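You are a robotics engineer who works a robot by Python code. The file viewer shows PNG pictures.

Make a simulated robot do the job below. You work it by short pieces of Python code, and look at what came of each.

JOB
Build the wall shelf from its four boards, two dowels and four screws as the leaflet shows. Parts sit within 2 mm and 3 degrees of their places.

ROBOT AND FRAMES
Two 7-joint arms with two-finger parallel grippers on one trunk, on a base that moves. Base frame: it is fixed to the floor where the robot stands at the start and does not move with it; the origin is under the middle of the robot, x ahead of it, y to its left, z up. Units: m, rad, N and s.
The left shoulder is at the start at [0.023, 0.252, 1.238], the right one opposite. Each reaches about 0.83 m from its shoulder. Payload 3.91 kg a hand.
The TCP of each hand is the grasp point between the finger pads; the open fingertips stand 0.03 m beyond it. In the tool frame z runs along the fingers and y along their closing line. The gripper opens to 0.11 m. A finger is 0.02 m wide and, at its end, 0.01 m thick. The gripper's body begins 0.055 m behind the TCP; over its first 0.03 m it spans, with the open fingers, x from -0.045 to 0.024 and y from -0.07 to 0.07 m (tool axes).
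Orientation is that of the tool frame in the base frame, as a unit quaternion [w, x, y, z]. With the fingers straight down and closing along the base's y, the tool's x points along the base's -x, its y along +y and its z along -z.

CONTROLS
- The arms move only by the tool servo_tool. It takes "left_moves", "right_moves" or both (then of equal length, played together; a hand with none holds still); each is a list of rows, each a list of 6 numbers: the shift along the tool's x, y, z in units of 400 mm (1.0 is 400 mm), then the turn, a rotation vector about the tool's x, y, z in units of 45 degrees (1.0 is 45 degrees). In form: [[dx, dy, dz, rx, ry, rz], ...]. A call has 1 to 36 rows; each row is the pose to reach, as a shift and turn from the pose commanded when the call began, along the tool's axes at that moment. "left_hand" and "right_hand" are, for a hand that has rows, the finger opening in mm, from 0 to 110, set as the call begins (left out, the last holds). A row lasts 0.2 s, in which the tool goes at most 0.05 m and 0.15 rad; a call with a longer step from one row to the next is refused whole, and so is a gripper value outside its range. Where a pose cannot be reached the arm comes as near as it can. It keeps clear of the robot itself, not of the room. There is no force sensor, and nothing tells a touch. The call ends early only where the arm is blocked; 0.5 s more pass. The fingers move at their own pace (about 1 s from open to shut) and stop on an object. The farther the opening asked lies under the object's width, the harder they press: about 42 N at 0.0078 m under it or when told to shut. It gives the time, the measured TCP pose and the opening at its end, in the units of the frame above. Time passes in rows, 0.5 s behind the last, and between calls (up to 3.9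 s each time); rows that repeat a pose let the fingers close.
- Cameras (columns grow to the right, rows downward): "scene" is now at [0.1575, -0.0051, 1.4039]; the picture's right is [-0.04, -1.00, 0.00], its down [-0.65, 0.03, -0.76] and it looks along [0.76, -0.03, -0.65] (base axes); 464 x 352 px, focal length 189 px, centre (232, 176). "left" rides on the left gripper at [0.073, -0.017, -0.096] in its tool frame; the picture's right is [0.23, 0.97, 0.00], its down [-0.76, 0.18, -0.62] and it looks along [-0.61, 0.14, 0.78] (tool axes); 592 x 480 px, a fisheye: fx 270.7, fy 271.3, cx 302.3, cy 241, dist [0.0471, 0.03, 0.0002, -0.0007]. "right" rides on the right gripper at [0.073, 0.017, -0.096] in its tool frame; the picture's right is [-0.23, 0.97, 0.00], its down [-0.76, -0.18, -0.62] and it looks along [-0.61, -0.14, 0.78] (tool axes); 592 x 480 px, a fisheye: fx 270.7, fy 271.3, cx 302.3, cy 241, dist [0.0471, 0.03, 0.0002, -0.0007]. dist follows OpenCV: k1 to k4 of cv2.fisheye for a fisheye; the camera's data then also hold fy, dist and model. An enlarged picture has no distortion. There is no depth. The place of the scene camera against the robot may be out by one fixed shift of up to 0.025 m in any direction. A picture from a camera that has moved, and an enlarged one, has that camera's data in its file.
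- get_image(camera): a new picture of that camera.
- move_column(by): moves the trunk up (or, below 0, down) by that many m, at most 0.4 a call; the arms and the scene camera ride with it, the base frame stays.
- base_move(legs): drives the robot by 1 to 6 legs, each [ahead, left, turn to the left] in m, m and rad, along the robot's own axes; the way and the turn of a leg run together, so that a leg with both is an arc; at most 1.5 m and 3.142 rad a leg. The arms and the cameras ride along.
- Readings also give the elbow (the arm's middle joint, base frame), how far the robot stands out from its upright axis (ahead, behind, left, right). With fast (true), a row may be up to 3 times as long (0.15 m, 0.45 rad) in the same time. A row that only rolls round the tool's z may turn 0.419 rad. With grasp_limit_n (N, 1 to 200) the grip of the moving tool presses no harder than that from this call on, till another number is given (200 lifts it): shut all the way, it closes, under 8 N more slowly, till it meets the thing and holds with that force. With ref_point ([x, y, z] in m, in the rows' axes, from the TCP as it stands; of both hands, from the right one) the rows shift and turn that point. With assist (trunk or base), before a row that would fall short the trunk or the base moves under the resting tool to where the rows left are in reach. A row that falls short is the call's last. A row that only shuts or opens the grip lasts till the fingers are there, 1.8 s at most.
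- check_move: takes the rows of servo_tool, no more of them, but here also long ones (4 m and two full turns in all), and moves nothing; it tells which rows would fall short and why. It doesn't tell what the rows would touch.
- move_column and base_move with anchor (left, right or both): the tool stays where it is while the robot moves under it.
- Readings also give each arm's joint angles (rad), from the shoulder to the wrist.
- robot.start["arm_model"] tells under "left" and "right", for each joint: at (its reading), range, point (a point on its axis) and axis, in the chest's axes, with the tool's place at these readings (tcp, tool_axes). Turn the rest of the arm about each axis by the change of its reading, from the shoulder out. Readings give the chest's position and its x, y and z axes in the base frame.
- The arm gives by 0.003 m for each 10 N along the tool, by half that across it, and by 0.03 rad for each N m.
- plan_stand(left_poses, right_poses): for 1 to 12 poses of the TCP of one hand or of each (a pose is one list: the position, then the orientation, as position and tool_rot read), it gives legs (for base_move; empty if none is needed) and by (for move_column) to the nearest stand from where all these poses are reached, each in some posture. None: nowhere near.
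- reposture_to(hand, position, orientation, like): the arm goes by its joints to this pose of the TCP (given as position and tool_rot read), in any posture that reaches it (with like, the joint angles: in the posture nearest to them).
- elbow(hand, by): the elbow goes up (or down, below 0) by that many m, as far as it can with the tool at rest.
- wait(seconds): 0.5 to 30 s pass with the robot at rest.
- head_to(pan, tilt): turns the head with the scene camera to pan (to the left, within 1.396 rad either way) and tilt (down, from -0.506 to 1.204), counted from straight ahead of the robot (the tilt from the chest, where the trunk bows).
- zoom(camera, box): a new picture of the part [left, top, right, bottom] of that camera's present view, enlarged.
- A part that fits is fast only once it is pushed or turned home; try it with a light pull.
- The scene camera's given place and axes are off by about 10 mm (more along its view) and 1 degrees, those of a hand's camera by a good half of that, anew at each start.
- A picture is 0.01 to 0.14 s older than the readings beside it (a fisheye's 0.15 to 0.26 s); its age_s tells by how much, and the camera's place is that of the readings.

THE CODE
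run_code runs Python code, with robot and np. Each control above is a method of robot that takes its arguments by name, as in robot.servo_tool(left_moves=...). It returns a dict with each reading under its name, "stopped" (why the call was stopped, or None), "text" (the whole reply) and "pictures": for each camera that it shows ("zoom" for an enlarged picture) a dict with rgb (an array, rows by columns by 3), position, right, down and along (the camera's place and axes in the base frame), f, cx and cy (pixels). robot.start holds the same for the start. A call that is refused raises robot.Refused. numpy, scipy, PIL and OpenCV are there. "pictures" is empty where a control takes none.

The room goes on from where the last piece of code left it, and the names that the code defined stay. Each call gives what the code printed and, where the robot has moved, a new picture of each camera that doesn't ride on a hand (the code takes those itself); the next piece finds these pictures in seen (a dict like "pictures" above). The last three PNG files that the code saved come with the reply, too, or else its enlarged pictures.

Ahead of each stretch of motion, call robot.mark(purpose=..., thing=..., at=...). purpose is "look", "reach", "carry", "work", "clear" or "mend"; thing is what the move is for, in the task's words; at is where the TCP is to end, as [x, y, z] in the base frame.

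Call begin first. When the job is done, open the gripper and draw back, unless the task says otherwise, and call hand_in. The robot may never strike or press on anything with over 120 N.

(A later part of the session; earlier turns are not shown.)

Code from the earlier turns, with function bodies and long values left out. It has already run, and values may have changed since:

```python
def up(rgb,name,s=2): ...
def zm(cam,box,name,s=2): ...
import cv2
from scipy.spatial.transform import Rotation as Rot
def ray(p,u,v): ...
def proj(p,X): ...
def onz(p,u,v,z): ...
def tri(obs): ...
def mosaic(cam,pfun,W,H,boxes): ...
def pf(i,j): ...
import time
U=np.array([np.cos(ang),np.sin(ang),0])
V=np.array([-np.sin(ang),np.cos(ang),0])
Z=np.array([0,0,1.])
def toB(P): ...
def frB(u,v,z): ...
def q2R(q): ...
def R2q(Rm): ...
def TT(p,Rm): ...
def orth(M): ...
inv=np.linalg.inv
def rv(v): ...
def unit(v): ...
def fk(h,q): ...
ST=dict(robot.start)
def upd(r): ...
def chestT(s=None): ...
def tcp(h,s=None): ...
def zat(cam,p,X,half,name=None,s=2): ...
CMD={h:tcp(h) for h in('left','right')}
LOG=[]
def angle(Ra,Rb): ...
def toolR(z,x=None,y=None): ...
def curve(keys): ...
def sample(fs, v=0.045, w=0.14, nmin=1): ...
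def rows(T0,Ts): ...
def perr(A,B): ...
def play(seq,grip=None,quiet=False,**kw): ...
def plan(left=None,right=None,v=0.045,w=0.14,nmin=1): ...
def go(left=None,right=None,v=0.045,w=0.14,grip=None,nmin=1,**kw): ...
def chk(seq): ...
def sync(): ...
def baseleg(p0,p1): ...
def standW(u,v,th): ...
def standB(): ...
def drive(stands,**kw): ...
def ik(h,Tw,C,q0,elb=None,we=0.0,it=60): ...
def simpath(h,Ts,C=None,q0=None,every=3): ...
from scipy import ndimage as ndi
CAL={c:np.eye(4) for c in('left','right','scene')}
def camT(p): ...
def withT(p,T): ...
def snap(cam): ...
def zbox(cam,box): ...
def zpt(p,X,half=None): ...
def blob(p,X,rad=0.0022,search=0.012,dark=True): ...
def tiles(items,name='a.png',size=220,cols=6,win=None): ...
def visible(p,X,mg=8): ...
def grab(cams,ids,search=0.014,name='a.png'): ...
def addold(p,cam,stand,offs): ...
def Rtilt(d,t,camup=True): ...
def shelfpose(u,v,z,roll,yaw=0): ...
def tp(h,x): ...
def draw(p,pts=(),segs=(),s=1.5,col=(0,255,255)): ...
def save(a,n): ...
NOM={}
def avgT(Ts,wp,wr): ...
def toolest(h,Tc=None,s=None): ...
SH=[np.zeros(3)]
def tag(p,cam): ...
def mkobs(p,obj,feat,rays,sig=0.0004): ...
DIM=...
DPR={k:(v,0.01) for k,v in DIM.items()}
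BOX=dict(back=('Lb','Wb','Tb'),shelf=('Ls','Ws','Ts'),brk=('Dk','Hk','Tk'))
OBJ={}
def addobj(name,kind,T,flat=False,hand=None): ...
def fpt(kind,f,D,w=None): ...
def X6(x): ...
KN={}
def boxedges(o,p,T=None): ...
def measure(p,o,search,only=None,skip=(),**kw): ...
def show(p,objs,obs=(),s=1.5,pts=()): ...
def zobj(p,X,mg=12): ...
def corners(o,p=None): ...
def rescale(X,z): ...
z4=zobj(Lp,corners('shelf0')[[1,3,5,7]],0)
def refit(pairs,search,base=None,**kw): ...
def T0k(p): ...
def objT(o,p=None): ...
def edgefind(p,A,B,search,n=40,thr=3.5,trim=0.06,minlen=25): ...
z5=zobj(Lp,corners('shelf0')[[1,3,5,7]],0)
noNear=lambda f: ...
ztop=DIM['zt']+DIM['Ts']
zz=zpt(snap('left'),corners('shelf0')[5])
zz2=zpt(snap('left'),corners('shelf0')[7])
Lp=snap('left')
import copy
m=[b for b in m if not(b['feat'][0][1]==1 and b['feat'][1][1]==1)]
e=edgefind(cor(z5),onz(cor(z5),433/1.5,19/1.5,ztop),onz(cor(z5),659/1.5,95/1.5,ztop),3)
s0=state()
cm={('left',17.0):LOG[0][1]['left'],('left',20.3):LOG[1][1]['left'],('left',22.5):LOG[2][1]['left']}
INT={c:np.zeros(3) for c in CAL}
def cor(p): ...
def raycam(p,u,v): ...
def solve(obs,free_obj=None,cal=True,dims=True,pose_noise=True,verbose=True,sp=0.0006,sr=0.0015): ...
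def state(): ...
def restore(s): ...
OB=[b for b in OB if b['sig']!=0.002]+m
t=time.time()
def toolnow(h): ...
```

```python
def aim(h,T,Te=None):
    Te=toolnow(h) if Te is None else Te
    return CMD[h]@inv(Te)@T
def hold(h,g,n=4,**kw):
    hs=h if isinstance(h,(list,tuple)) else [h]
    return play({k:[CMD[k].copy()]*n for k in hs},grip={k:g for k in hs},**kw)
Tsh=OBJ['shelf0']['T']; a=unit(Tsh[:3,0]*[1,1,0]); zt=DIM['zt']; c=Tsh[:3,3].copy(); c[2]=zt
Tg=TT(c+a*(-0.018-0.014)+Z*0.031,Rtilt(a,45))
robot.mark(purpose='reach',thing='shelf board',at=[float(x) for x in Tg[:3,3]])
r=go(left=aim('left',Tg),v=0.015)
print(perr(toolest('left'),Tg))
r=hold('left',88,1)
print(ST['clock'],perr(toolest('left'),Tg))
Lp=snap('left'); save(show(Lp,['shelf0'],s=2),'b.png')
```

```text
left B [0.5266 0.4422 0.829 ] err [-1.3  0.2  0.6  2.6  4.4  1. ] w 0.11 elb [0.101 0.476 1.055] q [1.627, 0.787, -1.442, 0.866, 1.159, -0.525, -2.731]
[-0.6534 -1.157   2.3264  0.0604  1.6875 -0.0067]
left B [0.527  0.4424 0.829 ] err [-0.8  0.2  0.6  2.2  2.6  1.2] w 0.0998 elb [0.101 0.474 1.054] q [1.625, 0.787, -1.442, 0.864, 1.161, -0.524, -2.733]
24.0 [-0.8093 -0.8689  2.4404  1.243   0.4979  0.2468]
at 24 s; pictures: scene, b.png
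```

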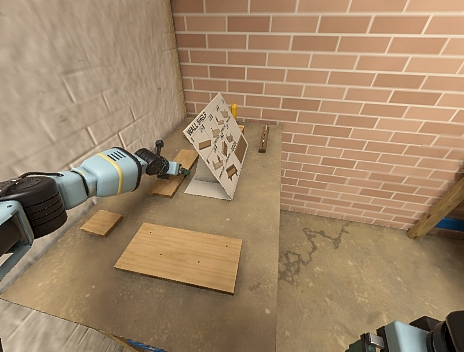

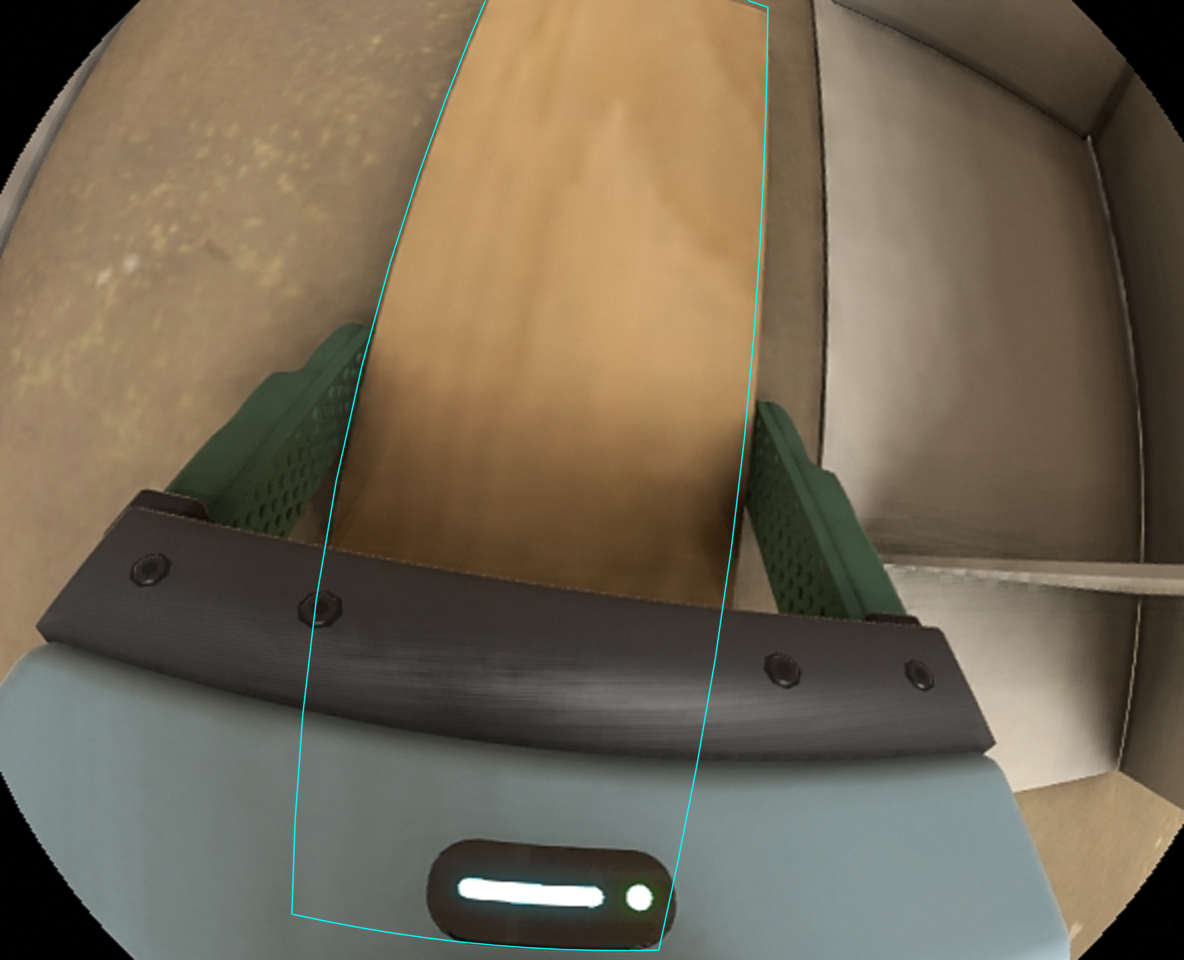

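```python
G=inv(CMD['left'])@OBJ['shelf0']['T']; G[1,3]=0
def shelfpose(u,v,z,roll=0,yaw=0,pitch=0): return TT(frB(u,v,z),rv(Z*np.radians(yaw))@rv(-V*np.radians(pitch))@rv(U*np.radians(roll))@np.stack([U,V,Z],1))
SHO=shelfpose(0.21,0.06,0.95,-90,-8)
ks=[shelfpose(0.548,0.443,0.84),shelfpose(0.40,0.42,0.865,0,12),shelfpose(0.27,0.33,0.885,-10,22),shelfpose(0.215,0.19,0.92,-50,8),SHO]
seq=plan(left=[k@inv(G) for k in ks]); print(len(seq['left']))
def boxd(P,lo,hi): return np.linalg.norm(np.maximum(0,np.maximum(np.array(lo)-P,P-np.array(hi))),axis=-1)
def leafd(P):
    P=toB(P); n=np.array([-np.cos(np.radians(30)),np.sin(np.radians(30))])
    d1=boxd(P,[0.437,0.165,0.79],[0.87,0.36,1.06]); d2=(P[...,1]-0.165)*n[0]+(P[...,2]-0.795)*n[1]
    return np.maximum(d1,d2)
loc=np.array([[x,y,z,1] for x in np.linspace(-.16,.16,17) for y in(-.05,.05) for z in(-.008,.008)])
print([ (round(float(leafd((loc@(T@G).T)[:,:3]).min()),3),round(float((loc@(T@G).T)[:,2].min()),3)) for T in seq['left']])
q=simpath('left',seq['left'],every=2)
```

```text
21
[(0.033, 0.812), (0.031, 0.844), (0.025, 0.859), (0.022, 0.858), (0.019, 0.856), (0.013, 0.859), (0.004, 0.862), (0.0, 0.865), (0.001, 0.868), (0.018, 0.866), (0.032, 0.866), (0.042, 0.867), (0.05, 0.87), (0.058, 0.875), (0.069, 0.876), (0.069, 0.878), (0.071, 0.881), (0.095, 0.886), (0.124, 0.892), (0.143, 0.897), (0.153, 0.9)]
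0 e0.0000 [ 1.65  0.83 -1.44  0.94  1.13 -0.55 -2.69] elb [0.09 0.49 1.06] wr [0.39 0.44 0.98]
2 e0.0000 [ 1.69  1.04 -1.46  1.38  0.86 -0.76 -2.28] elb [0.05 0.54 1.09] wr [0.33 0.43 1.03]
4 e0.0000 [ 1.62  1.21 -1.46  1.8   0.61 -0.97 -1.89] elb [0.01 0.57 1.1 ] wr [0.25 0.39 1.02]
6 e0.0000 [ 1.57  1.29 -1.45  2.14  0.49 -1.18 -1.58] elb [-0.01  0.59  1.1 ] wr [0.17 0.35 1.03]
8 e0.0000 [ 1.52  1.24 -1.44  2.4   0.4  -1.44 -1.28] elb [-0.    0.58  1.09] wr [0.1  0.29 1.04]
10 e0.0090 [ 1.46  1.29 -1.43  2.51  0.29 -1.27 -1.09] elb [-0.02  0.59  1.09] wr [0.07 0.29 1.04]
12 e0.0364 [ 1.38  1.3  -1.43  2.51  0.11 -1.08 -0.89] elb [-0.03  0.59  1.08] wr [0.06 0.3  1.03]
14 e0.0288 [ 1.29  1.26 -1.42  2.51 -0.12 -0.89 -0.66] elb [-0.03  0.58  1.07] wr [0.05 0.29 1.01]
16 e0.0000 [ 1.19  1.17 -1.36  2.49 -0.34 -0.7  -0.4 ] elb [-0.02  0.57  1.04] wr [0.05 0.27 0.99]
18 e0.0000 [ 1.05  1.05 -1.24  2.38 -0.61 -0.52 -0.12] elb [-0.01  0.55  1.  ] wr [0.06 0.25 0.96]
20 e0.0000 [ 0.95  0.98 -1.15  2.32 -0.76 -0.43  0.02] elb [-0.02  0.54  0.97] wr [0.07 0.24 0.95]
at 24 s; pictures: none, as the robot has not moved
```

```python
robot.mark(purpose='carry',thing='shelf board',at=[float(x) for x in (shelfpose(0.44,0.435,0.855,0,5)@inv(G))[:3,3]])
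r=go(left=[shelfpose(0.552,0.443,0.83)@inv(G),shelfpose(0.44,0.435,0.855,0,5)@inv(G)],v=0.035)
Lp=snap('left'); addobj('shelfL','shelf',G,hand='left'); save(show(Lp,['shelfL'],s=1.6),'a.png')
if abs(ST['left_width']-0.1)<0.003:
    r=upd(robot.move_column(by=0.085,anchor='left')); print(r['text']); print(perr(tcp('left'),CMD['left'])); sync()
```

```text
left B [0.4095 0.4319 0.8781] err [ 0.  -0.5 -2.4  2.1  5.1 -0.6] w 0.0998 elb [0.016 0.566 1.09 ] q [1.602, 1.178, -1.44, 1.651, 0.707, -0.808, -2.087]
clock: 27.9
left_position: [0.8155, 0.0496, 0.8771]
left_tool_rot: [0.066, 0.91, -0.16, 0.376]
left_width: 0.0998
left_joint angles: [1.333, 0.967, -1.588, 1.302, 0.627, -0.588, -1.998]
left_elbow: [0.4997, 0.3014, 1.1479]
right_position: [0.225, -0.332, 1.0259]
right_tool_rot: [0.001, 0.281, 0.96, -0.001]
right_width: 0.1102
right_joint angles: [1.297, 0.764, -1.124, 2.323, -1.77, 1.874, -1.695]
right_elbow: [0.0135, -0.5401, 1.1304]
trunk travel left (down, up): [-0.496, 0.018]
robot x, y, heading: [0.0478, -0.0134, -0.571]
stands out: [0.652, 0.28, 0.573, 0.537]
chest position: [0.049, -0.0116, 1.2445]
chest axes: [[0.8229, -0.5273, -0.2119], [0.5395, 0.842, -0.0002], [0.1785, -0.1142, 0.9773]]
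head pan, tilt: [0.351, 0.681]
[ 0.8247 -1.285  -3.428   3.1293  4.9303  2.0171]
at 28 s; pictures: scene, a.png
```

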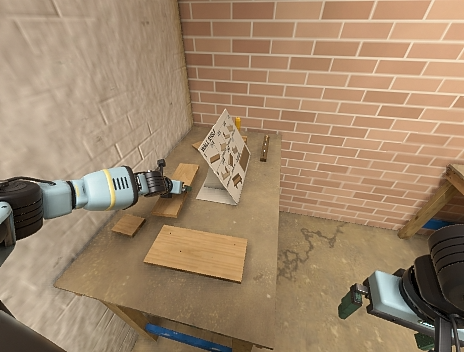

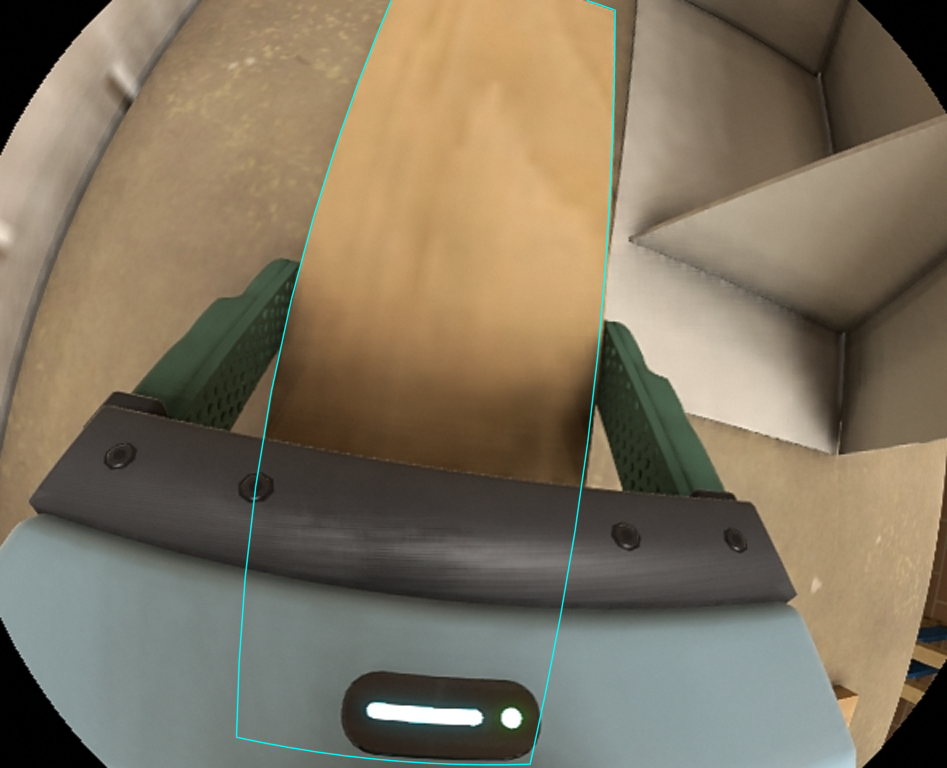

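```python
SHO=shelfpose(0.21,0.075,0.94,-90,-8)
ks=[shelfpose(0.33,0.39,0.865,0,12),shelfpose(0.245,0.29,0.885,-18,14),shelfpose(0.22,0.18,0.915,-55,3),SHO]
GR=TT([0.02,0,-0.0245],toolR([0,0,1],x=[-1,0,0]))   # right tool in the shelf frame
TrPre=SHO@GR@TT([0,0,-0.06],np.eye(3))
TrMid=TT(frB(0.13,-0.115,0.975),toolR(V-Z*0.7,x=-U))
seq=plan(left=[k@inv(G) for k in ks],right=[TrMid,TrPre]); print(len(seq['left']))
print([ (round(float(leafd((loc@(T@G).T)[:,:3]).min()),3),round(float((loc@(T@G).T)[:,2].min()),3)) for T in seq['left']])
q=simpath('left',seq['left'],every=2); q=simpath('right',seq['right']+[SHO@GR],every=3); chk(seq)
```

```text
18
[(0.02, 0.844), (0.014, 0.848), (0.008, 0.853), (0.0, 0.857), (0.0, 0.858), (0.008, 0.86), (0.028, 0.861), (0.038, 0.86), (0.044, 0.861), (0.048, 0.862), (0.058, 0.865), (0.059, 0.87), (0.061, 0.871), (0.064, 0.874), (0.084, 0.878), (0.111, 0.883), (0.127, 0.888), (0.135, 0.89)]
0 e0.0000 [ 1.32  0.99 -1.57  1.39  0.56 -0.65 -1.92] elb [0.01 0.54 1.15] wr [0.26 0.41 1.01]
2 e0.0000 [ 1.24  1.1  -1.53  1.74  0.36 -0.9  -1.66] elb [-0.02  0.56  1.15] wr [0.19 0.37 1.02]
4 e0.0000 [ 1.16  1.16 -1.51  2.02  0.24 -1.05 -1.41] elb [-0.04  0.57  1.15] wr [0.12 0.33 1.03]
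6 e0.0000 [ 1.07  1.14 -1.49  2.21  0.1  -1.11 -1.15] elb [-0.04  0.57  1.13] wr [0.07 0.3  1.04]
8 e0.0000 [ 0.99  1.16 -1.45  2.25 -0.03 -0.91 -0.96] elb [-0.05  0.57  1.13] wr [0.05 0.3  1.03]
10 e0.0000 [ 0.89  1.15 -1.38  2.22 -0.24 -0.69 -0.72] elb [-0.06  0.57  1.12] wr [0.05 0.3  1.02]
12 e0.0000 [ 0.75  1.08 -1.26  2.16 -0.5  -0.49 -0.42] elb [-0.07  0.56  1.09] wr [0.05 0.3  0.99]
14 e0.0000 [ 0.53  0.94 -1.01  2.06 -0.82 -0.27 -0.11] elb [-0.09  0.54  1.04] wr [0.06 0.28 0.97]
16 e0.0000 [ 0.3   0.71 -0.7   1.97 -1.06 -0.    0.05] elb [-0.13  0.49  0.98] wr [0.07 0.26 0.94]
17 e0.0000 [ 0.26  0.64 -0.63  1.95 -1.07  0.07  0.03] elb [-0.14  0.48  0.96] wr [0.07 0.26 0.94]
0 e0.0000 [ 1.28  0.78 -1.11  2.31 -1.77  1.83 -1.73] elb [-0.07 -0.44  1.13] wr [ 0.04 -0.17  1.21]
3 e0.0000 [ 1.16  0.85 -1.02  2.22 -1.73  1.57 -1.95] elb [-0.1  -0.46  1.11] wr [ 0.06 -0.21  1.19]
6 e0.0000 [ 1.03  0.87 -0.94  2.08 -1.6   1.32 -2.21] elb [-0.12 -0.46  1.09] wr [ 0.09 -0.25  1.15]
9 e0.0000 [ 0.91  0.8  -0.86  1.88 -1.4   1.16 -2.54] elb [-0.13 -0.44  1.06] wr [ 0.12 -0.27  1.1 ]
12 e0.0000 [ 0.81  0.62 -0.8   1.66 -1.23  1.06 -2.8 ] elb [-0.12 -0.4   1.02] wr [ 0.15 -0.26  1.03]
15 e0.0029 [ 0.68  0.27 -0.53  1.37 -1.25  1.15 -3.  ] elb [-0.12 -0.3   0.96] wr [ 0.18 -0.21  0.96]
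18 e0.0192 [ 0.64 -0.1  -0.26  1.2  -1.57  1.29 -3.  ] elb [-0.11 -0.18  0.95] wr [ 0.2  -0.14  0.94]
right hand would fall short: row 17, 18 (row 17: joint 7 at its end (1 is at the shoulder); short by 0.005 m and 0.017 rad; another posture of the arm reaches the last pose; with assist the robot looks for a place from which the rows are in reach)
at 28 s; pictures: scene
```

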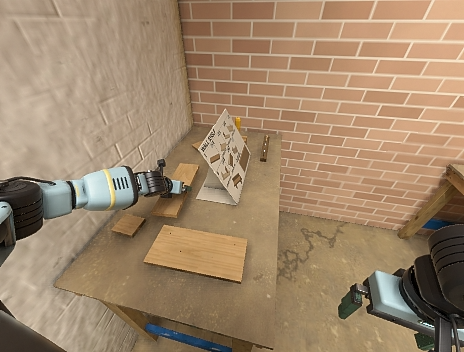

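```python
for (u,z,ro,yw) in[(0.18,0.98,-100,-8),(0.17,0.98,-105,0),(0.19,0.97,-110,0)]:
    SHO=shelfpose(u,0.075,z,ro,yw)
    ks=[shelfpose(0.33,0.40,0.865,0,10),shelfpose(0.235,0.29,0.89,-20,14),shelfpose(0.205,0.18,0.93,-60,5),SHO]
    TrPre=SHO@GR@TT([0,0,-0.06],np.eye(3))
    TrMid=TT(frB(0.115,-0.115,1.005),toolR(V-Z*0.9,x=-U))
    seq=plan(left=[k@inv(G) for k in ks],right=[TrMid,TrPre]); print(len(seq['left']))
    q=simpath('left',seq['left'],every=6); q=simpath('right',seq['right']+[SHO@GR],every=6); chk(seq)
```

```text
19
0 e0.0000 [ 1.32  1.   -1.57  1.39  0.56 -0.64 -1.93] elb [0.01 0.54 1.15] wr [0.26 0.41 1.01]
6 e0.0000 [ 1.06  1.17 -1.48  2.24  0.08 -1.11 -1.13] elb [-0.05  0.58  1.14] wr [0.06 0.3  1.04]
12 e0.0000 [ 0.73  1.13 -1.28  2.24 -0.59 -0.58 -0.31] elb [-0.08  0.57  1.1 ] wr [0.03 0.3  1.  ]
18 e0.0000 [ 0.35  0.8  -0.86  2.07 -1.84 -0.25  0.99] elb [-0.12  0.51  1.  ] wr [0.04 0.25 0.95]
0 e0.0000 [ 1.29  0.78 -1.11  2.31 -1.77  1.84 -1.72] elb [-0.07 -0.44  1.13] wr [ 0.04 -0.17  1.22]
6 e0.0000 [ 1.1   0.86 -0.95  2.15 -1.64  1.42 -2.1 ] elb [-0.11 -0.46  1.1 ] wr [ 0.08 -0.23  1.18]
12 e0.0000 [ 0.9   0.73 -0.83  1.88 -1.39  1.11 -2.5 ] elb [-0.12 -0.43  1.05] wr [ 0.13 -0.25  1.1 ]
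18 e0.0000 [ 0.79  0.44 -0.75  1.63 -1.25  0.92 -2.76] elb [-0.1  -0.35  0.99] wr [ 0.16 -0.2   1.03]
19 e0.0000 [ 0.82  0.31 -0.83  1.55 -1.33  0.85 -2.74] elb [-0.08 -0.31  0.99] wr [ 0.17 -0.14  1.02]
every row is in reach
19
0 e0.0000 [ 1.32  1.   -1.57  1.39  0.56 -0.64 -1.93] elb [0.01 0.54 1.15] wr [0.26 0.41 1.01]
6 e0.0000 [ 1.05  1.17 -1.48  2.25  0.07 -1.1  -1.11] elb [-0.05  0.58  1.14] wr [0.06 0.3  1.04]
12 e0.0000 [ 0.69  1.11 -1.25  2.24 -0.66 -0.59 -0.25] elb [-0.08  0.57  1.09] wr [0.02 0.3  1.  ]
18 e0.0000 [ 0.36  0.78 -1.    2.09 -1.61 -0.5   0.74] elb [-0.12  0.51  0.99] wr [0.   0.23 0.94]
0 e0.0000 [ 1.29  0.78 -1.11  2.31 -1.77  1.84 -1.72] elb [-0.07 -0.44  1.13] wr [ 0.04 -0.17  1.22]
6 e0.0000 [ 1.11  0.87 -0.96  2.17 -1.65  1.45 -2.07] elb [-0.11 -0.46  1.11] wr [ 0.07 -0.23  1.18]
12 e0.0000 [ 0.94  0.75 -0.85  1.9  -1.4   1.18 -2.48] elb [-0.12 -0.43  1.06] wr [ 0.13 -0.25  1.12]
18 e0.0000 [ 0.9   0.42 -0.8   1.55 -1.24  1.08 -2.75] elb [-0.08 -0.34  1.01] wr [ 0.19 -0.19  1.05]
19 e0.0000 [ 0.9   0.3  -0.87  1.5  -1.31  1.   -2.74] elb [-0.06 -0.31  1.  ] wr [ 0.19 -0.13  1.04]
every row is in reach
20
0 e0.0000 [ 1.32  1.   -1.57  1.39  0.56 -0.64 -1.93] elb [0.01 0.54 1.15] wr [0.26 0.41 1.01]
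6 e0.0000 [ 1.05  1.17 -1.48  2.25  0.08 -1.11 -1.13] elb [-0.05  0.58  1.14] wr [0.06 0.3  1.04]
12 e0.0000 [ 0.71  1.12 -1.27  2.24 -0.62 -0.6  -0.29] elb [-0.08  0.57  1.1 ] wr [0.03 0.3  1.  ]
18 e0.0000 [ 0.38  0.74 -0.98  1.99 -1.77 -0.51  0.95] elb [-0.12  0.5   0.98] wr [0.02 0.23 0.92]
19 e0.0000 [ 0.39  0.73 -1.    1.97 -1.81 -0.54  1.01] elb [-0.12  0.49  0.98] wr [0.02 0.22 0.92]
0 e0.0000 [ 1.29  0.78 -1.11  2.31 -1.77  1.85 -1.72] elb [-0.07 -0.44  1.13] wr [ 0.04 -0.17  1.22]
6 e0.0000 [ 1.12  0.87 -0.97  2.19 -1.67  1.48 -2.03] elb [-0.11 -0.46  1.11] wr [ 0.07 -0.22  1.19]
12 e0.0000 [ 0.96  0.8  -0.86  1.95 -1.44  1.21 -2.43] elb [-0.12 -0.44  1.07] wr [ 0.12 -0.26  1.13]
18 e0.0000 [ 0.97  0.41 -0.84  1.51 -1.31  1.11 -2.7 ] elb [-0.06 -0.34  1.03] wr [ 0.21 -0.19  1.07]
20 e0.0000 [ 0.97  0.27 -0.9   1.41 -1.37  1.04 -2.71] elb [-0.05 -0.3   1.02] wr [ 0.21 -0.13  1.04]
every row is in reach
at 28 s; pictures: scene
```

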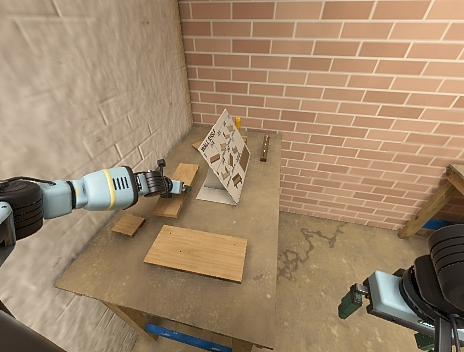

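```python
SHO=shelfpose(0.18,0.075,0.98,-100,-8)
ks=[shelfpose(0.335,0.395,0.865,0,10),shelfpose(0.245,0.28,0.89,-20,14),shelfpose(0.21,0.175,0.93,-60,5),SHO]
TrPre=SHO@GR@TT([0,0,-0.06],np.eye(3))
robot.mark(purpose='carry',thing='shelf board',at=[float(x) for x in (SHO@inv(G))[:3,3]])
r=go(left=[k@inv(G) for k in ks],right=[TrMid,TrPre],v=0.04,w=0.125)
Rp=snap('right'); Lp=snap('left')
save(show(Rp,['shelfL'],s=1.8),'a.png'); save(show(Lp,['shelfL'],s=1.5),'b.png')
```

```text
left B [0.1525 0.105  0.9761] err [-0.1  0.9  0.6  0.7  2.1  1.3] w 0.0998 elb [-0.13   0.511  0.999] q [0.305, 0.78, -0.82, 2.054, -1.944, -0.223, 1.086]
right B [ 0.1888 -0.0104  0.9958] err [ 0.4 -0.4  1.1  3.9  1.9  1.7] w 0.1102 elb [-0.101 -0.35   0.998] q [0.791, 0.454, -0.787, 1.614, -1.213, 0.901, -2.777]
at 33 s; pictures: scene, a.png, b.png
```

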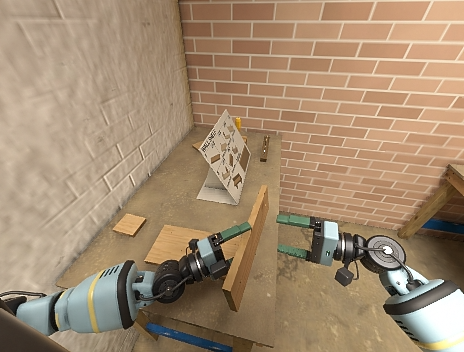

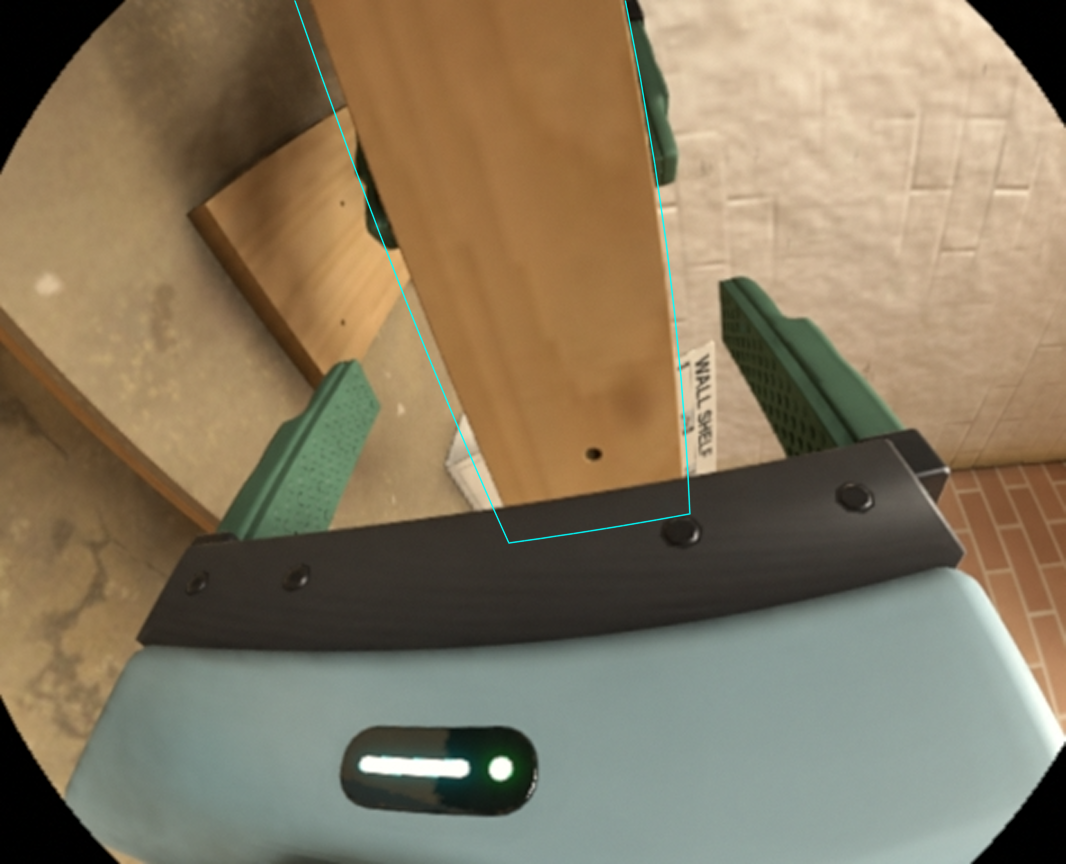

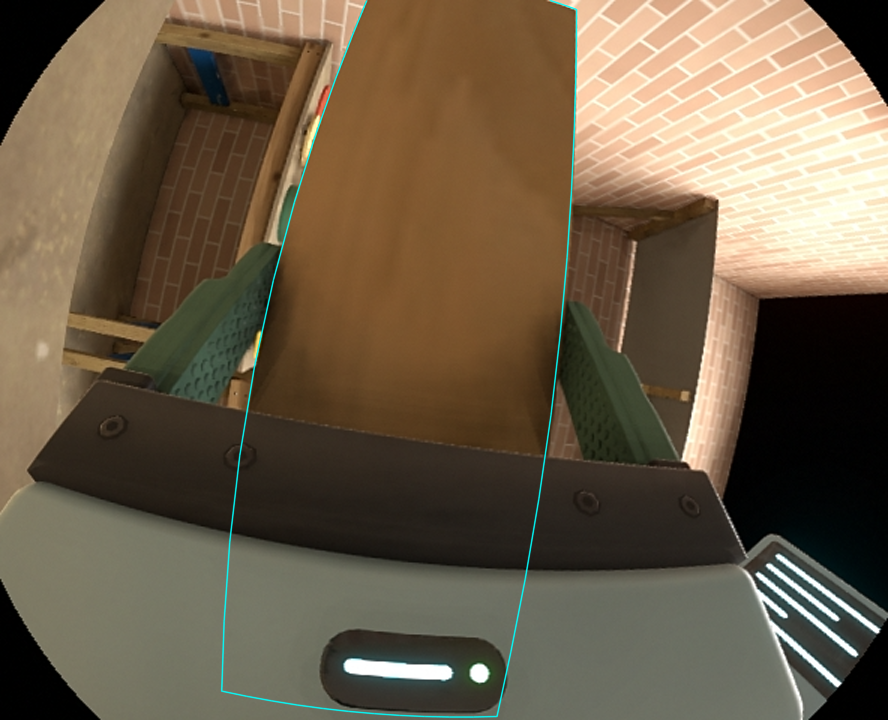

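```python
DIM.update(da=0.12,db=-0.005); DPR.update(da=(0.12,0.005),db=(-0.005,0.01))
def held(b,o,p):
    h=OBJ[o]['hand']
    if h and h!=p['cam']: b['Th']=toolest(h); b['hk']=(h,ST['clock'])
    return b
def objT(o,p=None):
    h=OBJ[o]['hand']
    if not h: return OBJ[o]['T']
    if p is not None and p['cam']==h: return T0k(p)@inv(NOM[h])@OBJ[o]['T']
    return toolnow(h)@OBJ[o]['T']
def measure(p,o,search,only=None,**kw):
    out=[]; p=cor(p)
    for f,A,B in boxedges(o,p):
        if only and not only(f): continue
        d=np.linalg.norm((A+B)/2-p['position']); e=edgefind(p,A,B,max(2.5,search*p['f']/d),**kw)
        if e is None: continue
        b=mkobs(p,o,f,[raycam(p,*x) for x in e],sig=max(0.0002,0.35/p['f'])); b['uv']=e; out.append(held(b,o,p))
    return out
def featW(o,f,p=None): T=objT(o,p); return T[:3,:3]@fpt(OBJ[o]['kind'],f,DIM)+T[:3,3]
def holeobs(p,o,f,rad=0.0022,search=0.006,it=None):
    X=featW(o,f,p)
    if not visible(cor(p),X,2): return []
    z=zpt(cor(p),X); b=blob(z,X,rad=rad,search=search)
    if b is None: return []
    ok=rad*1.4<b[2][1]<rad*3.6 and b[3]>20
    if it is not None: it.append((z,b[0],b[1],'%d %s %.1fx%.1f %s'%(len(it),p['cam'],b[2][0]*1e3,b[2][1]*1e3,'' if ok else 'BAD')))
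    return [held(mkobs(z,o,(f,),raycam(z,b[0],b[1]),max(0.0002,0.35/z['f'])),o,z)] if ok else []
DH=lambda s:('x',(s,'da'),(1,'db'),(-0.5,'Ts'))
S=snap('scene'); Rp=snap('right'); Lp=snap('left')
za=zobj(Rp,corners('shelfL',Rp),0); zb=zobj(Lp,corners('shelfL',Lp),0); zc=zobj(S,corners('shelfL',S))
it=[]; hs=holeobs(Rp,'shelfL',DH(1),0.004,0.015,it)
for i in range(4):
    hs+=holeobs(Rp,'back0',('h',i,1),search=0.012,it=it)
tiles(it,'c.png')
ma=measure(za,'shelfL',0.006,only=lambda f:f[0][1]!=f[1][1]); mb=measure(zb,'shelfL',0.003,only=noNear); mc=measure(zc,'shelfL',0.004)
save(np.hstack([show(za,['shelfL'],ma,1.2),show(zb,['shelfL'],mb,1.2)]),'a.png'); save(show(zc,['shelfL'],mc,2),'b.png')
```

```text
at 33 s; pictures: c.png, a.png, b.png
```

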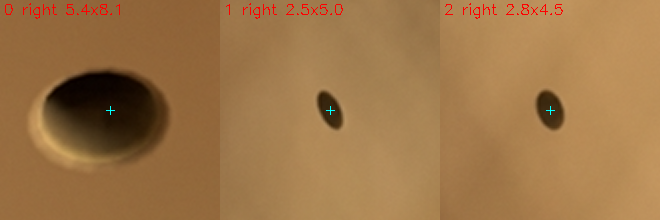

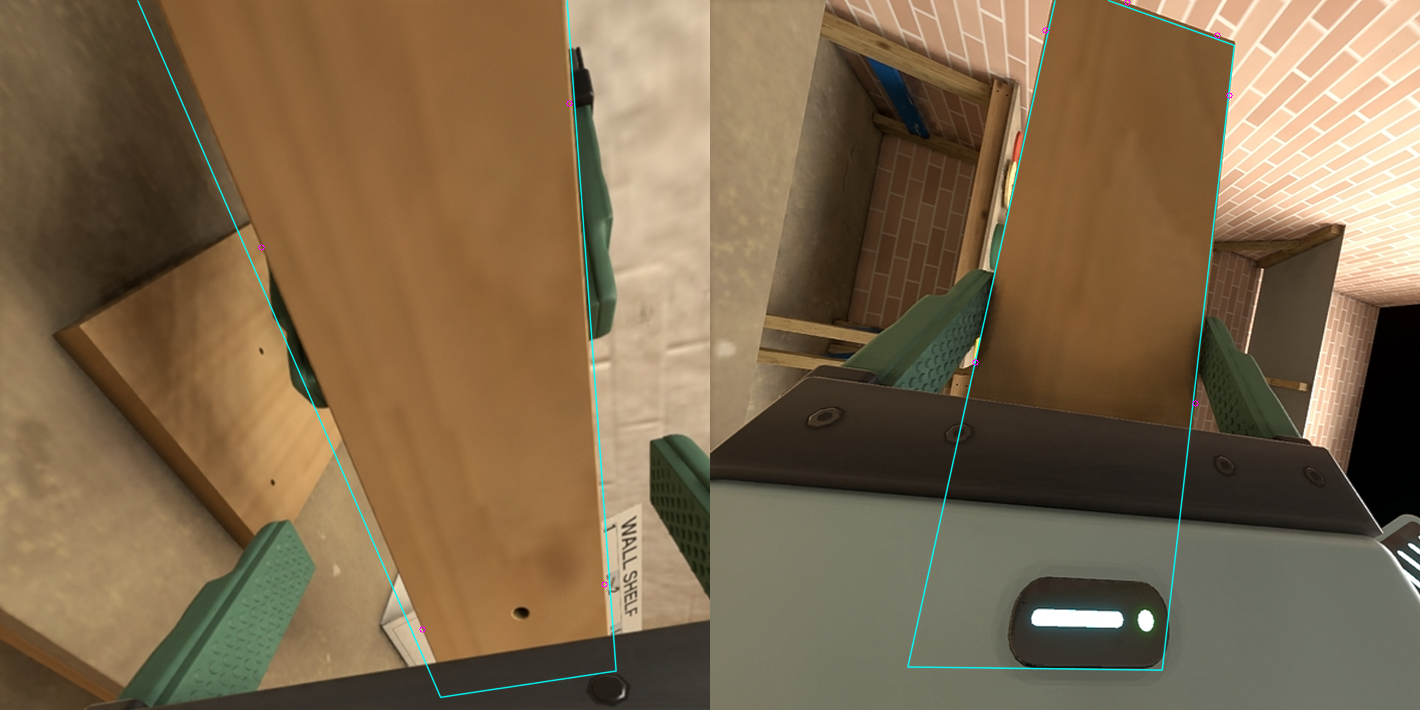

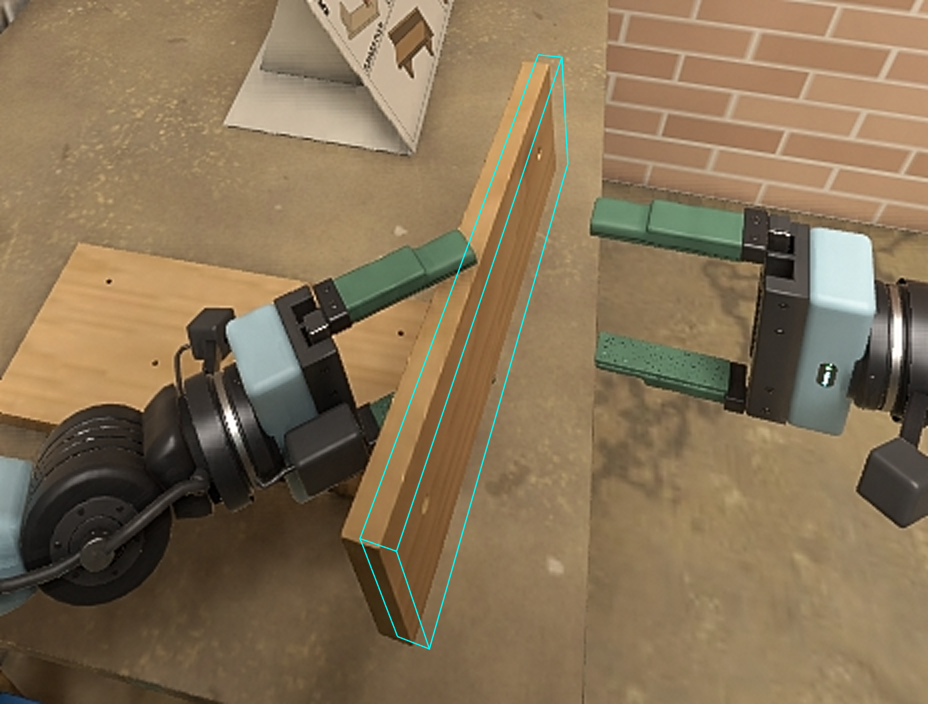

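```python
def ptobs(p,o,f,u,v,sig): return held(mkobs(p,o,(f,),raycam(p,u,v),sig),o,p)
def rimfit(p,X,nrm,r,search=0.003,rr=0.25,N=48):
    p=cor(p); nrm=unit(nrm); e1=unit(np.cross(nrm,[0.3,0.5,0.81])); e2=np.cross(nrm,e1); px=r/25; ext=r*1.6+search; g=np.arange(-ext,ext,px)
    P=X+g[None,:,None]*e1+g[:,None,None]*e2; uv=proj(p,P).astype(np.float32)
    im=cv2.remap(p['rgb'],uv[...,0]-.5,uv[...,1]-.5,cv2.INTER_CUBIC).astype(np.float32)
    gx=ndi.gaussian_filter(im,(1,1,0),order=(0,1,0)); gy=ndi.gaussian_filter(im,(1,1,0),order=(1,0,0))
    th=np.arange(N)*2*np.pi/N; c,s=np.cos(th),np.sin(th)
    def score(x,y,R_):
        co=[(y+R_*s+ext)/px,(x+R_*c+ext)/px]; v=np.zeros(N)
        for k in range(3): v+=(ndi.map_coordinates(gx[...,k],co,order=1)*c+ndi.map_coordinates(gy[...,k],co,order=1)*s)**2
        return np.sum(v**0.2)
    best=max(((score(x,y,R_),x,y,R_) for R_ in r*np.linspace(1-rr,1+rr,5 if rr>0 else 1) for x in np.arange(-search,search,px*2.5) for y in np.arange(-search,search,px*2.5)))
    from scipy.optimize import minimize
    m=minimize(lambda q:-score(q[0]*px,q[1]*px,(q[2]*px if rr>0 else r)),np.array(best[1:])/px,method='Nelder-Mead',options=dict(initial_simplex=np.array(best[1:])/px+np.vstack([np.zeros(3),np.eye(3)]),xatol=0.02))
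    x,y,R_=m.x*px; R_=R_ if rr>0 else r; C=X+x*e1+y*e2
    return C,R_,proj(p,C),proj(p,C+R_*(c[:,None]*e1+s[:,None]*e2))
man=[ptobs(zc,'shelfL',('c',*f),u/2,v/2,0.0015) for f,(u,v) in {(-1,-1,1):(342,538),(-1,-1,-1):(380,547),(1,-1,1):(523,62),(1,-1,-1):(549,62)}.items()]
hs[0]['sig']=0.002
OBJ['shelfL']['flat']=lambda T,D,Ob:[T[1,3]/0.0003,T[1,0]/0.003,T[1,2]/0.01]
DPR['Ws']=(0.1,0.0003)
solve(OB+man+hs+mb)
za1=zpt(Rp,featW('shelfL',('x',-0.03,0.05,-0.008)),90); za2=zpt(Rp,featW('shelfL',('x',-0.03,-0.05,-0.008)),90)
lon=lambda f:f[0][1]!=f[1][1]
ma=measure(za,'shelfL',0.004,only=lon); mc=measure(zc,'shelfL',0.002)
zd=zobj(S,corners('back0')); md=measure(zd,'back0',0.003)
ze=zobj(Rp,corners('back0')); me=measure(ze,'back0',0.004)
solve(OB+hs+mb+ma+mc+man)
save(np.hstack([show(za,['shelfL'],ma,1.2),show(ze,['back0'],me,1.2)]),'a.png'); save(np.hstack([show(zc,['shelfL'],mc,1.6),show(zd,['back0'],md,1.6)]),'b.png')
```

```text
cost 107.1 n 133 obs 60
left [ 9.1  4.6  0.4  6.3  6.8 10.6] [0.5 0.6 1.2 2.7 2.9 1.4] int [-25.6   4.9   2. ] [4.7 4.4 3.9]
right [  5.6   5.5   0.9  -2.9 -16.4  -6.9] [0.6 0.9 1.6 5.1 4.1 1.7] int [-4.1 -3.4  2.5] [7.6 4.9 5. ]
scene [-1.2 -1.1 -4.1 -4.8 -1.  -5.1] [7.7 7.8 7.9 5.8 5.  2.7] int [-4.8  1.4 -2.3] [7.5 3.7 5.3]
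sh [-4.1  0.4  5. ]
zt=798.4(1.0) Lb=321.1(1.1) Wb=146.2(0.7) Tb=17.1(0.8) ha=119.5(0.3) hb=43.2(1.5) hc=55.3(0.2) hd=-16.4(1.5) Ls=319.3(1.3) Ws=100.0(0.2) Ts=16.3(0.4) Dk=90.5(0.6) Hk=80.2(0.4) Tk=16.8(0.3) fx=9.9(0.1) fy=0.7(0.3) da=118.0(1.9) db=-5.0(1.1)
back0 [0.197  0.2602 0.8069] sd [0.5 1.5 0.9 0.5 0.5 1.8]
shelf0 [0.557  0.4434 0.8066] sd [1.1 0.5 1.  0.5 0.5 1.8]
br1 [0.2388 0.5574 0.8068] sd [1.2 1.6 1.  0.5 0.5 3.1]
shelfL [0.0055 0.     0.0337] sd [1.1 0.2 0.8 7.4 3.7 1.8]
bad [(('right', 20.3), 'finger', (('f', 1, 1, 0), ('f', 1, 1, 0.04)), 5.0), (('left', 22.5), 'shelf0', (('c', -1, -1, 1), ('c', 1, -1, 1)), 4.6)]
cost 118.1 n 133 obs 68
left [ 9.1  4.8 -0.7  6.1  7.5 10.1] [0.5 0.6 1.  2.7 2.9 1.3] int [-26.4   4.5   1.5] [4.6 4.4 3.9]
right [  5.7   5.7   0.1  -5.1 -17.9  -7.4] [0.5 0.7 1.  4.  3.8 1.5] int [-2.5 -1.6  0.7] [5.1 4.2 4.8]
scene [-1.2 -0.9 -4.1 -4.5 -3.7 -5.4] [7.7 7.7 7.8 5.1 4.4 2.5] int [-3.8  3.1 -2.6] [6.5 3.4 5.2]
sh [-4.1  0.3  4.8]
zt=798.9(0.8) Lb=321.3(1.0) Wb=146.3(0.7) Tb=16.9(0.8) ha=119.7(0.3) hb=43.3(1.5) hc=55.4(0.2) hd=-16.4(1.4) Ls=319.5(1.2) Ws=99.8(0.2) Ts=16.8(0.3) Dk=90.7(0.5) Hk=80.3(0.4) Tk=16.8(0.3) fx=9.9(0.1) fy=1.0(0.2) da=120.2(1.5) db=-6.0(0.5)
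back0 [0.1966 0.2603 0.8073] sd [0.5 1.4 0.7 0.5 0.5 1.7]
shelf0 [0.5563 0.4435 0.8074] sd [1.1 0.5 0.8 0.5 0.5 1.8]
br1 [0.238  0.5577 0.8073] sd [1.1 1.5 0.8 0.5 0.5 3. ]
shelfL [ 0.0057 -0.      0.0323] sd [1.  0.2 0.5 4.5 3.1 1.6]
bad [(('right', 20.3), 'finger', (('f', 1, 1, 0), ('f', 1, 1, 0.04)), 5.1), (('left', 22.5), 'shelf0', (('c', -1, -1, 1), ('c', 1, -1, 1)), 5.0)]
at 33 s; pictures: a.png, b.png
```

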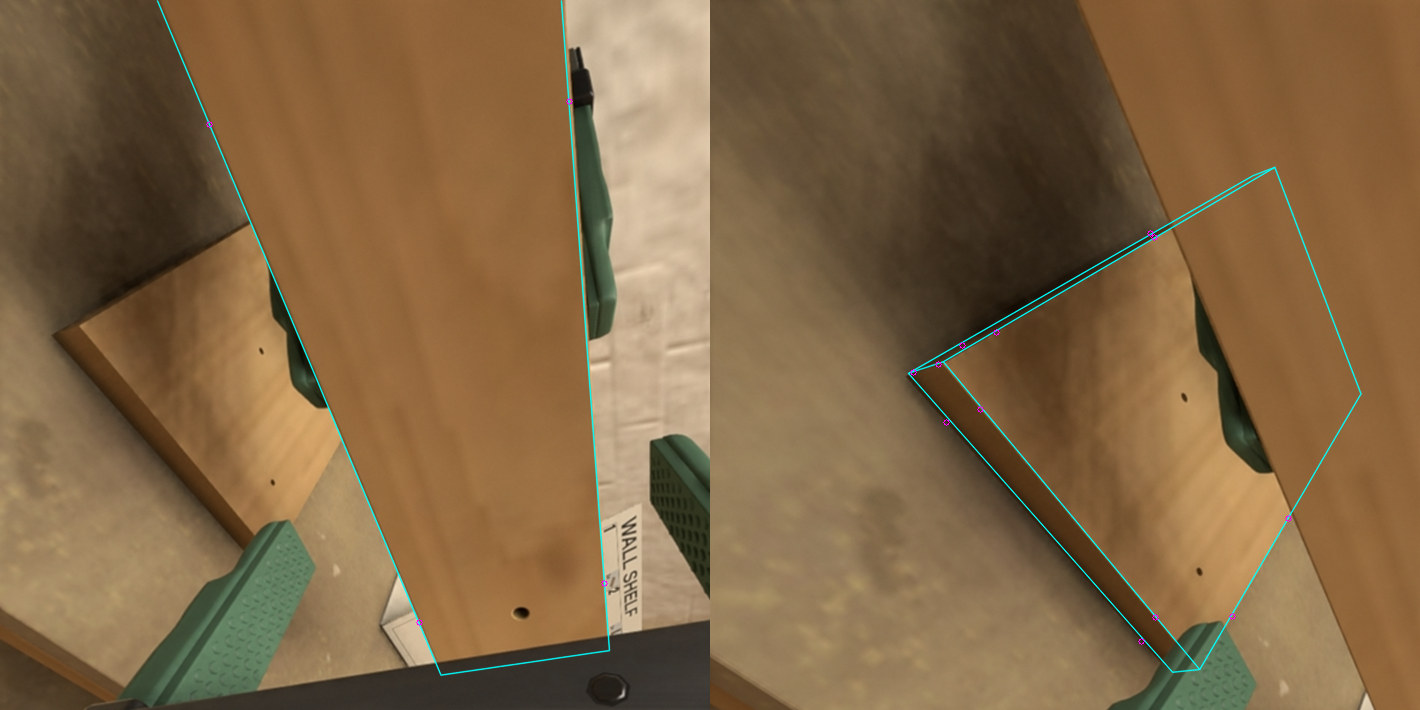

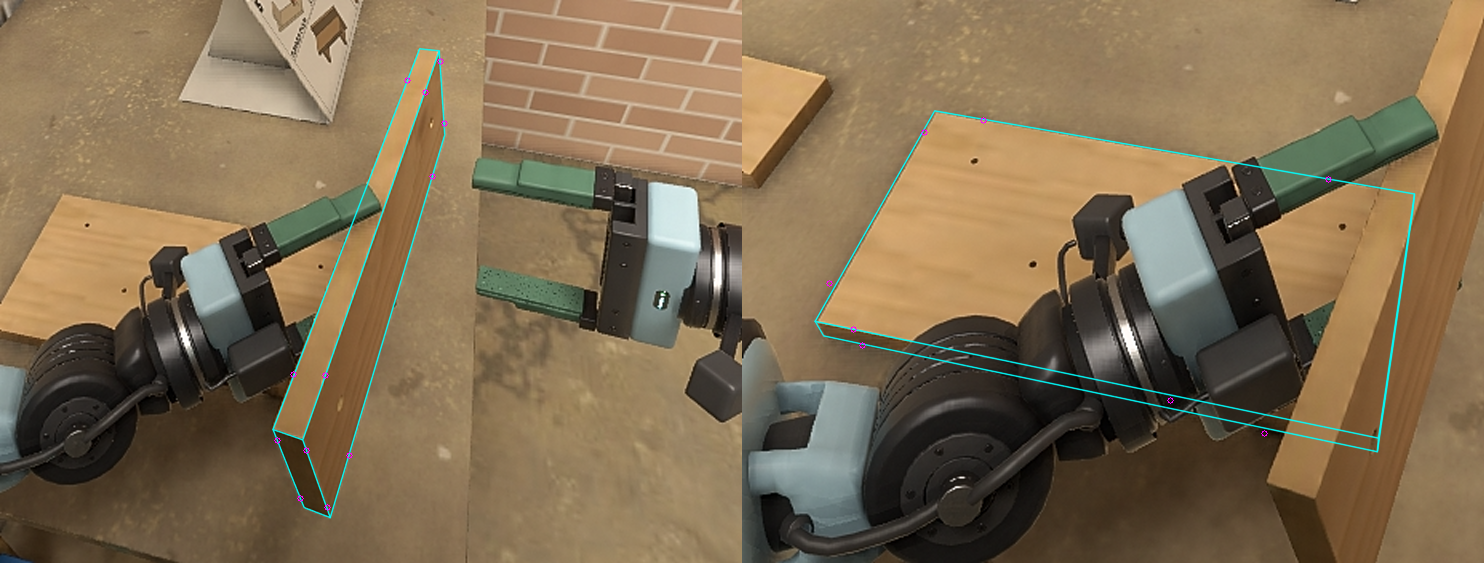

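```python
me=[b for b in me if b['feat'][0][3]==b['feat'][1][3]]
OB+=hs+mb+ma+mc+me
solve(OB)
Tsw=objT('shelfL'); Tt=Tsw@GR; print(perr(toolnow('right')@TT([0,0,0.06],np.eye(3)),Tt))
zq=zpt(S,featW('shelfL',('x',0.0,-0.05,0)),45); save(show(zq,[],s=2),'a.png')
robot.mark(purpose='reach',thing='shelf board',at=[float(x) for x in Tt[:3,3]])
Tc=aim('right',Tt)
r=go(right=[Tc@TT([0,0,-0.03],np.eye(3)),Tc],v=0.02)
Rp=snap('right'); za=zobj(Rp,corners('shelfL',Rp),0); ma=measure(za,'shelfL',0.003,only=lon)
solve(OB+ma,verbose=False); print(inv(objT('shelfL'))@toolnow('right'))
save(show(za,['shelfL'],ma,1.5),'b.png')
```

```text
cost 115.9 n 133 obs 69
left [ 9.2  4.9 -1.1  5.2  8.6  9.8] [0.5 0.6 1.  2.6 2.8 1.3] int [-28.4   2.9   0.2] [4.5 4.4 3.8]
right [  5.7   5.4  -0.4  -6.3 -17.4  -7.2] [0.4 0.5 0.8 3.8 3.4 1.5] int [-5.6 -2.4  1. ] [4.  3.7 4.1]
scene [-0.8 -1.7 -3.8 -8.  -4.  -5.5] [7.7 7.7 7.8 5.  4.4 2.5] int [-3.2  2.2 -3.6] [6.5 3.3 5. ]
sh [-3.   0.2  5.4]
zt=798.1(0.7) Lb=322.1(0.8) Wb=146.4(0.5) Tb=17.9(0.3) ha=119.6(0.3) hb=42.9(0.2) hc=55.3(0.1) hd=-16.7(0.2) Ls=319.0(1.0) Ws=99.8(0.2) Ts=16.9(0.3) Dk=90.9(0.5) Hk=80.4(0.4) Tk=16.9(0.3) fx=10.0(0.1) fy=1.0(0.2) da=120.0(1.4) db=-6.0(0.5)
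back0 [0.1971 0.2599 0.807 ] sd [0.4 0.5 0.6 0.5 0.5 1.5]
shelf0 [0.5569 0.4437 0.8067] sd [0.8 0.5 0.7 0.5 0.5 1.7]
br1 [0.2388 0.5585 0.8066] sd [1.  0.8 0.7 0.5 0.5 3. ]
shelfL [ 0.0057 -0.      0.0324] sd [0.9 0.2 0.5 4.6 3.  1.5]
bad [(('right', 20.3), 'finger', (('f', 1, 1, 0), ('f', 1, 1, 0.04)), 5.6), (('left', 22.5), 'shelf0', (('c', -1, -1, 1), ('c', 1, -1, 1)), 6.3)]
[ -0.051  -10.0445   2.1957  -0.3169  -4.7895  -0.6294]
right B [0.1919 0.0575 0.982 ] err [-0.3  0.2 -0.   4.8 -3.5 -2.1] w 0.1102 elb [-0.084 -0.309  0.992] q [0.815, 0.312, -0.871, 1.543, -1.312, 0.817, -2.745]
[[-1.     -0.004   0.0006  0.0195]
 [ 0.004  -1.     -0.0035 -0.0008]
 [ 0.0006 -0.0035  1.     -0.0229]
 [ 0.      0.      0.      1.    ]]
at 34 s; pictures: scene, a.png, b.png
```

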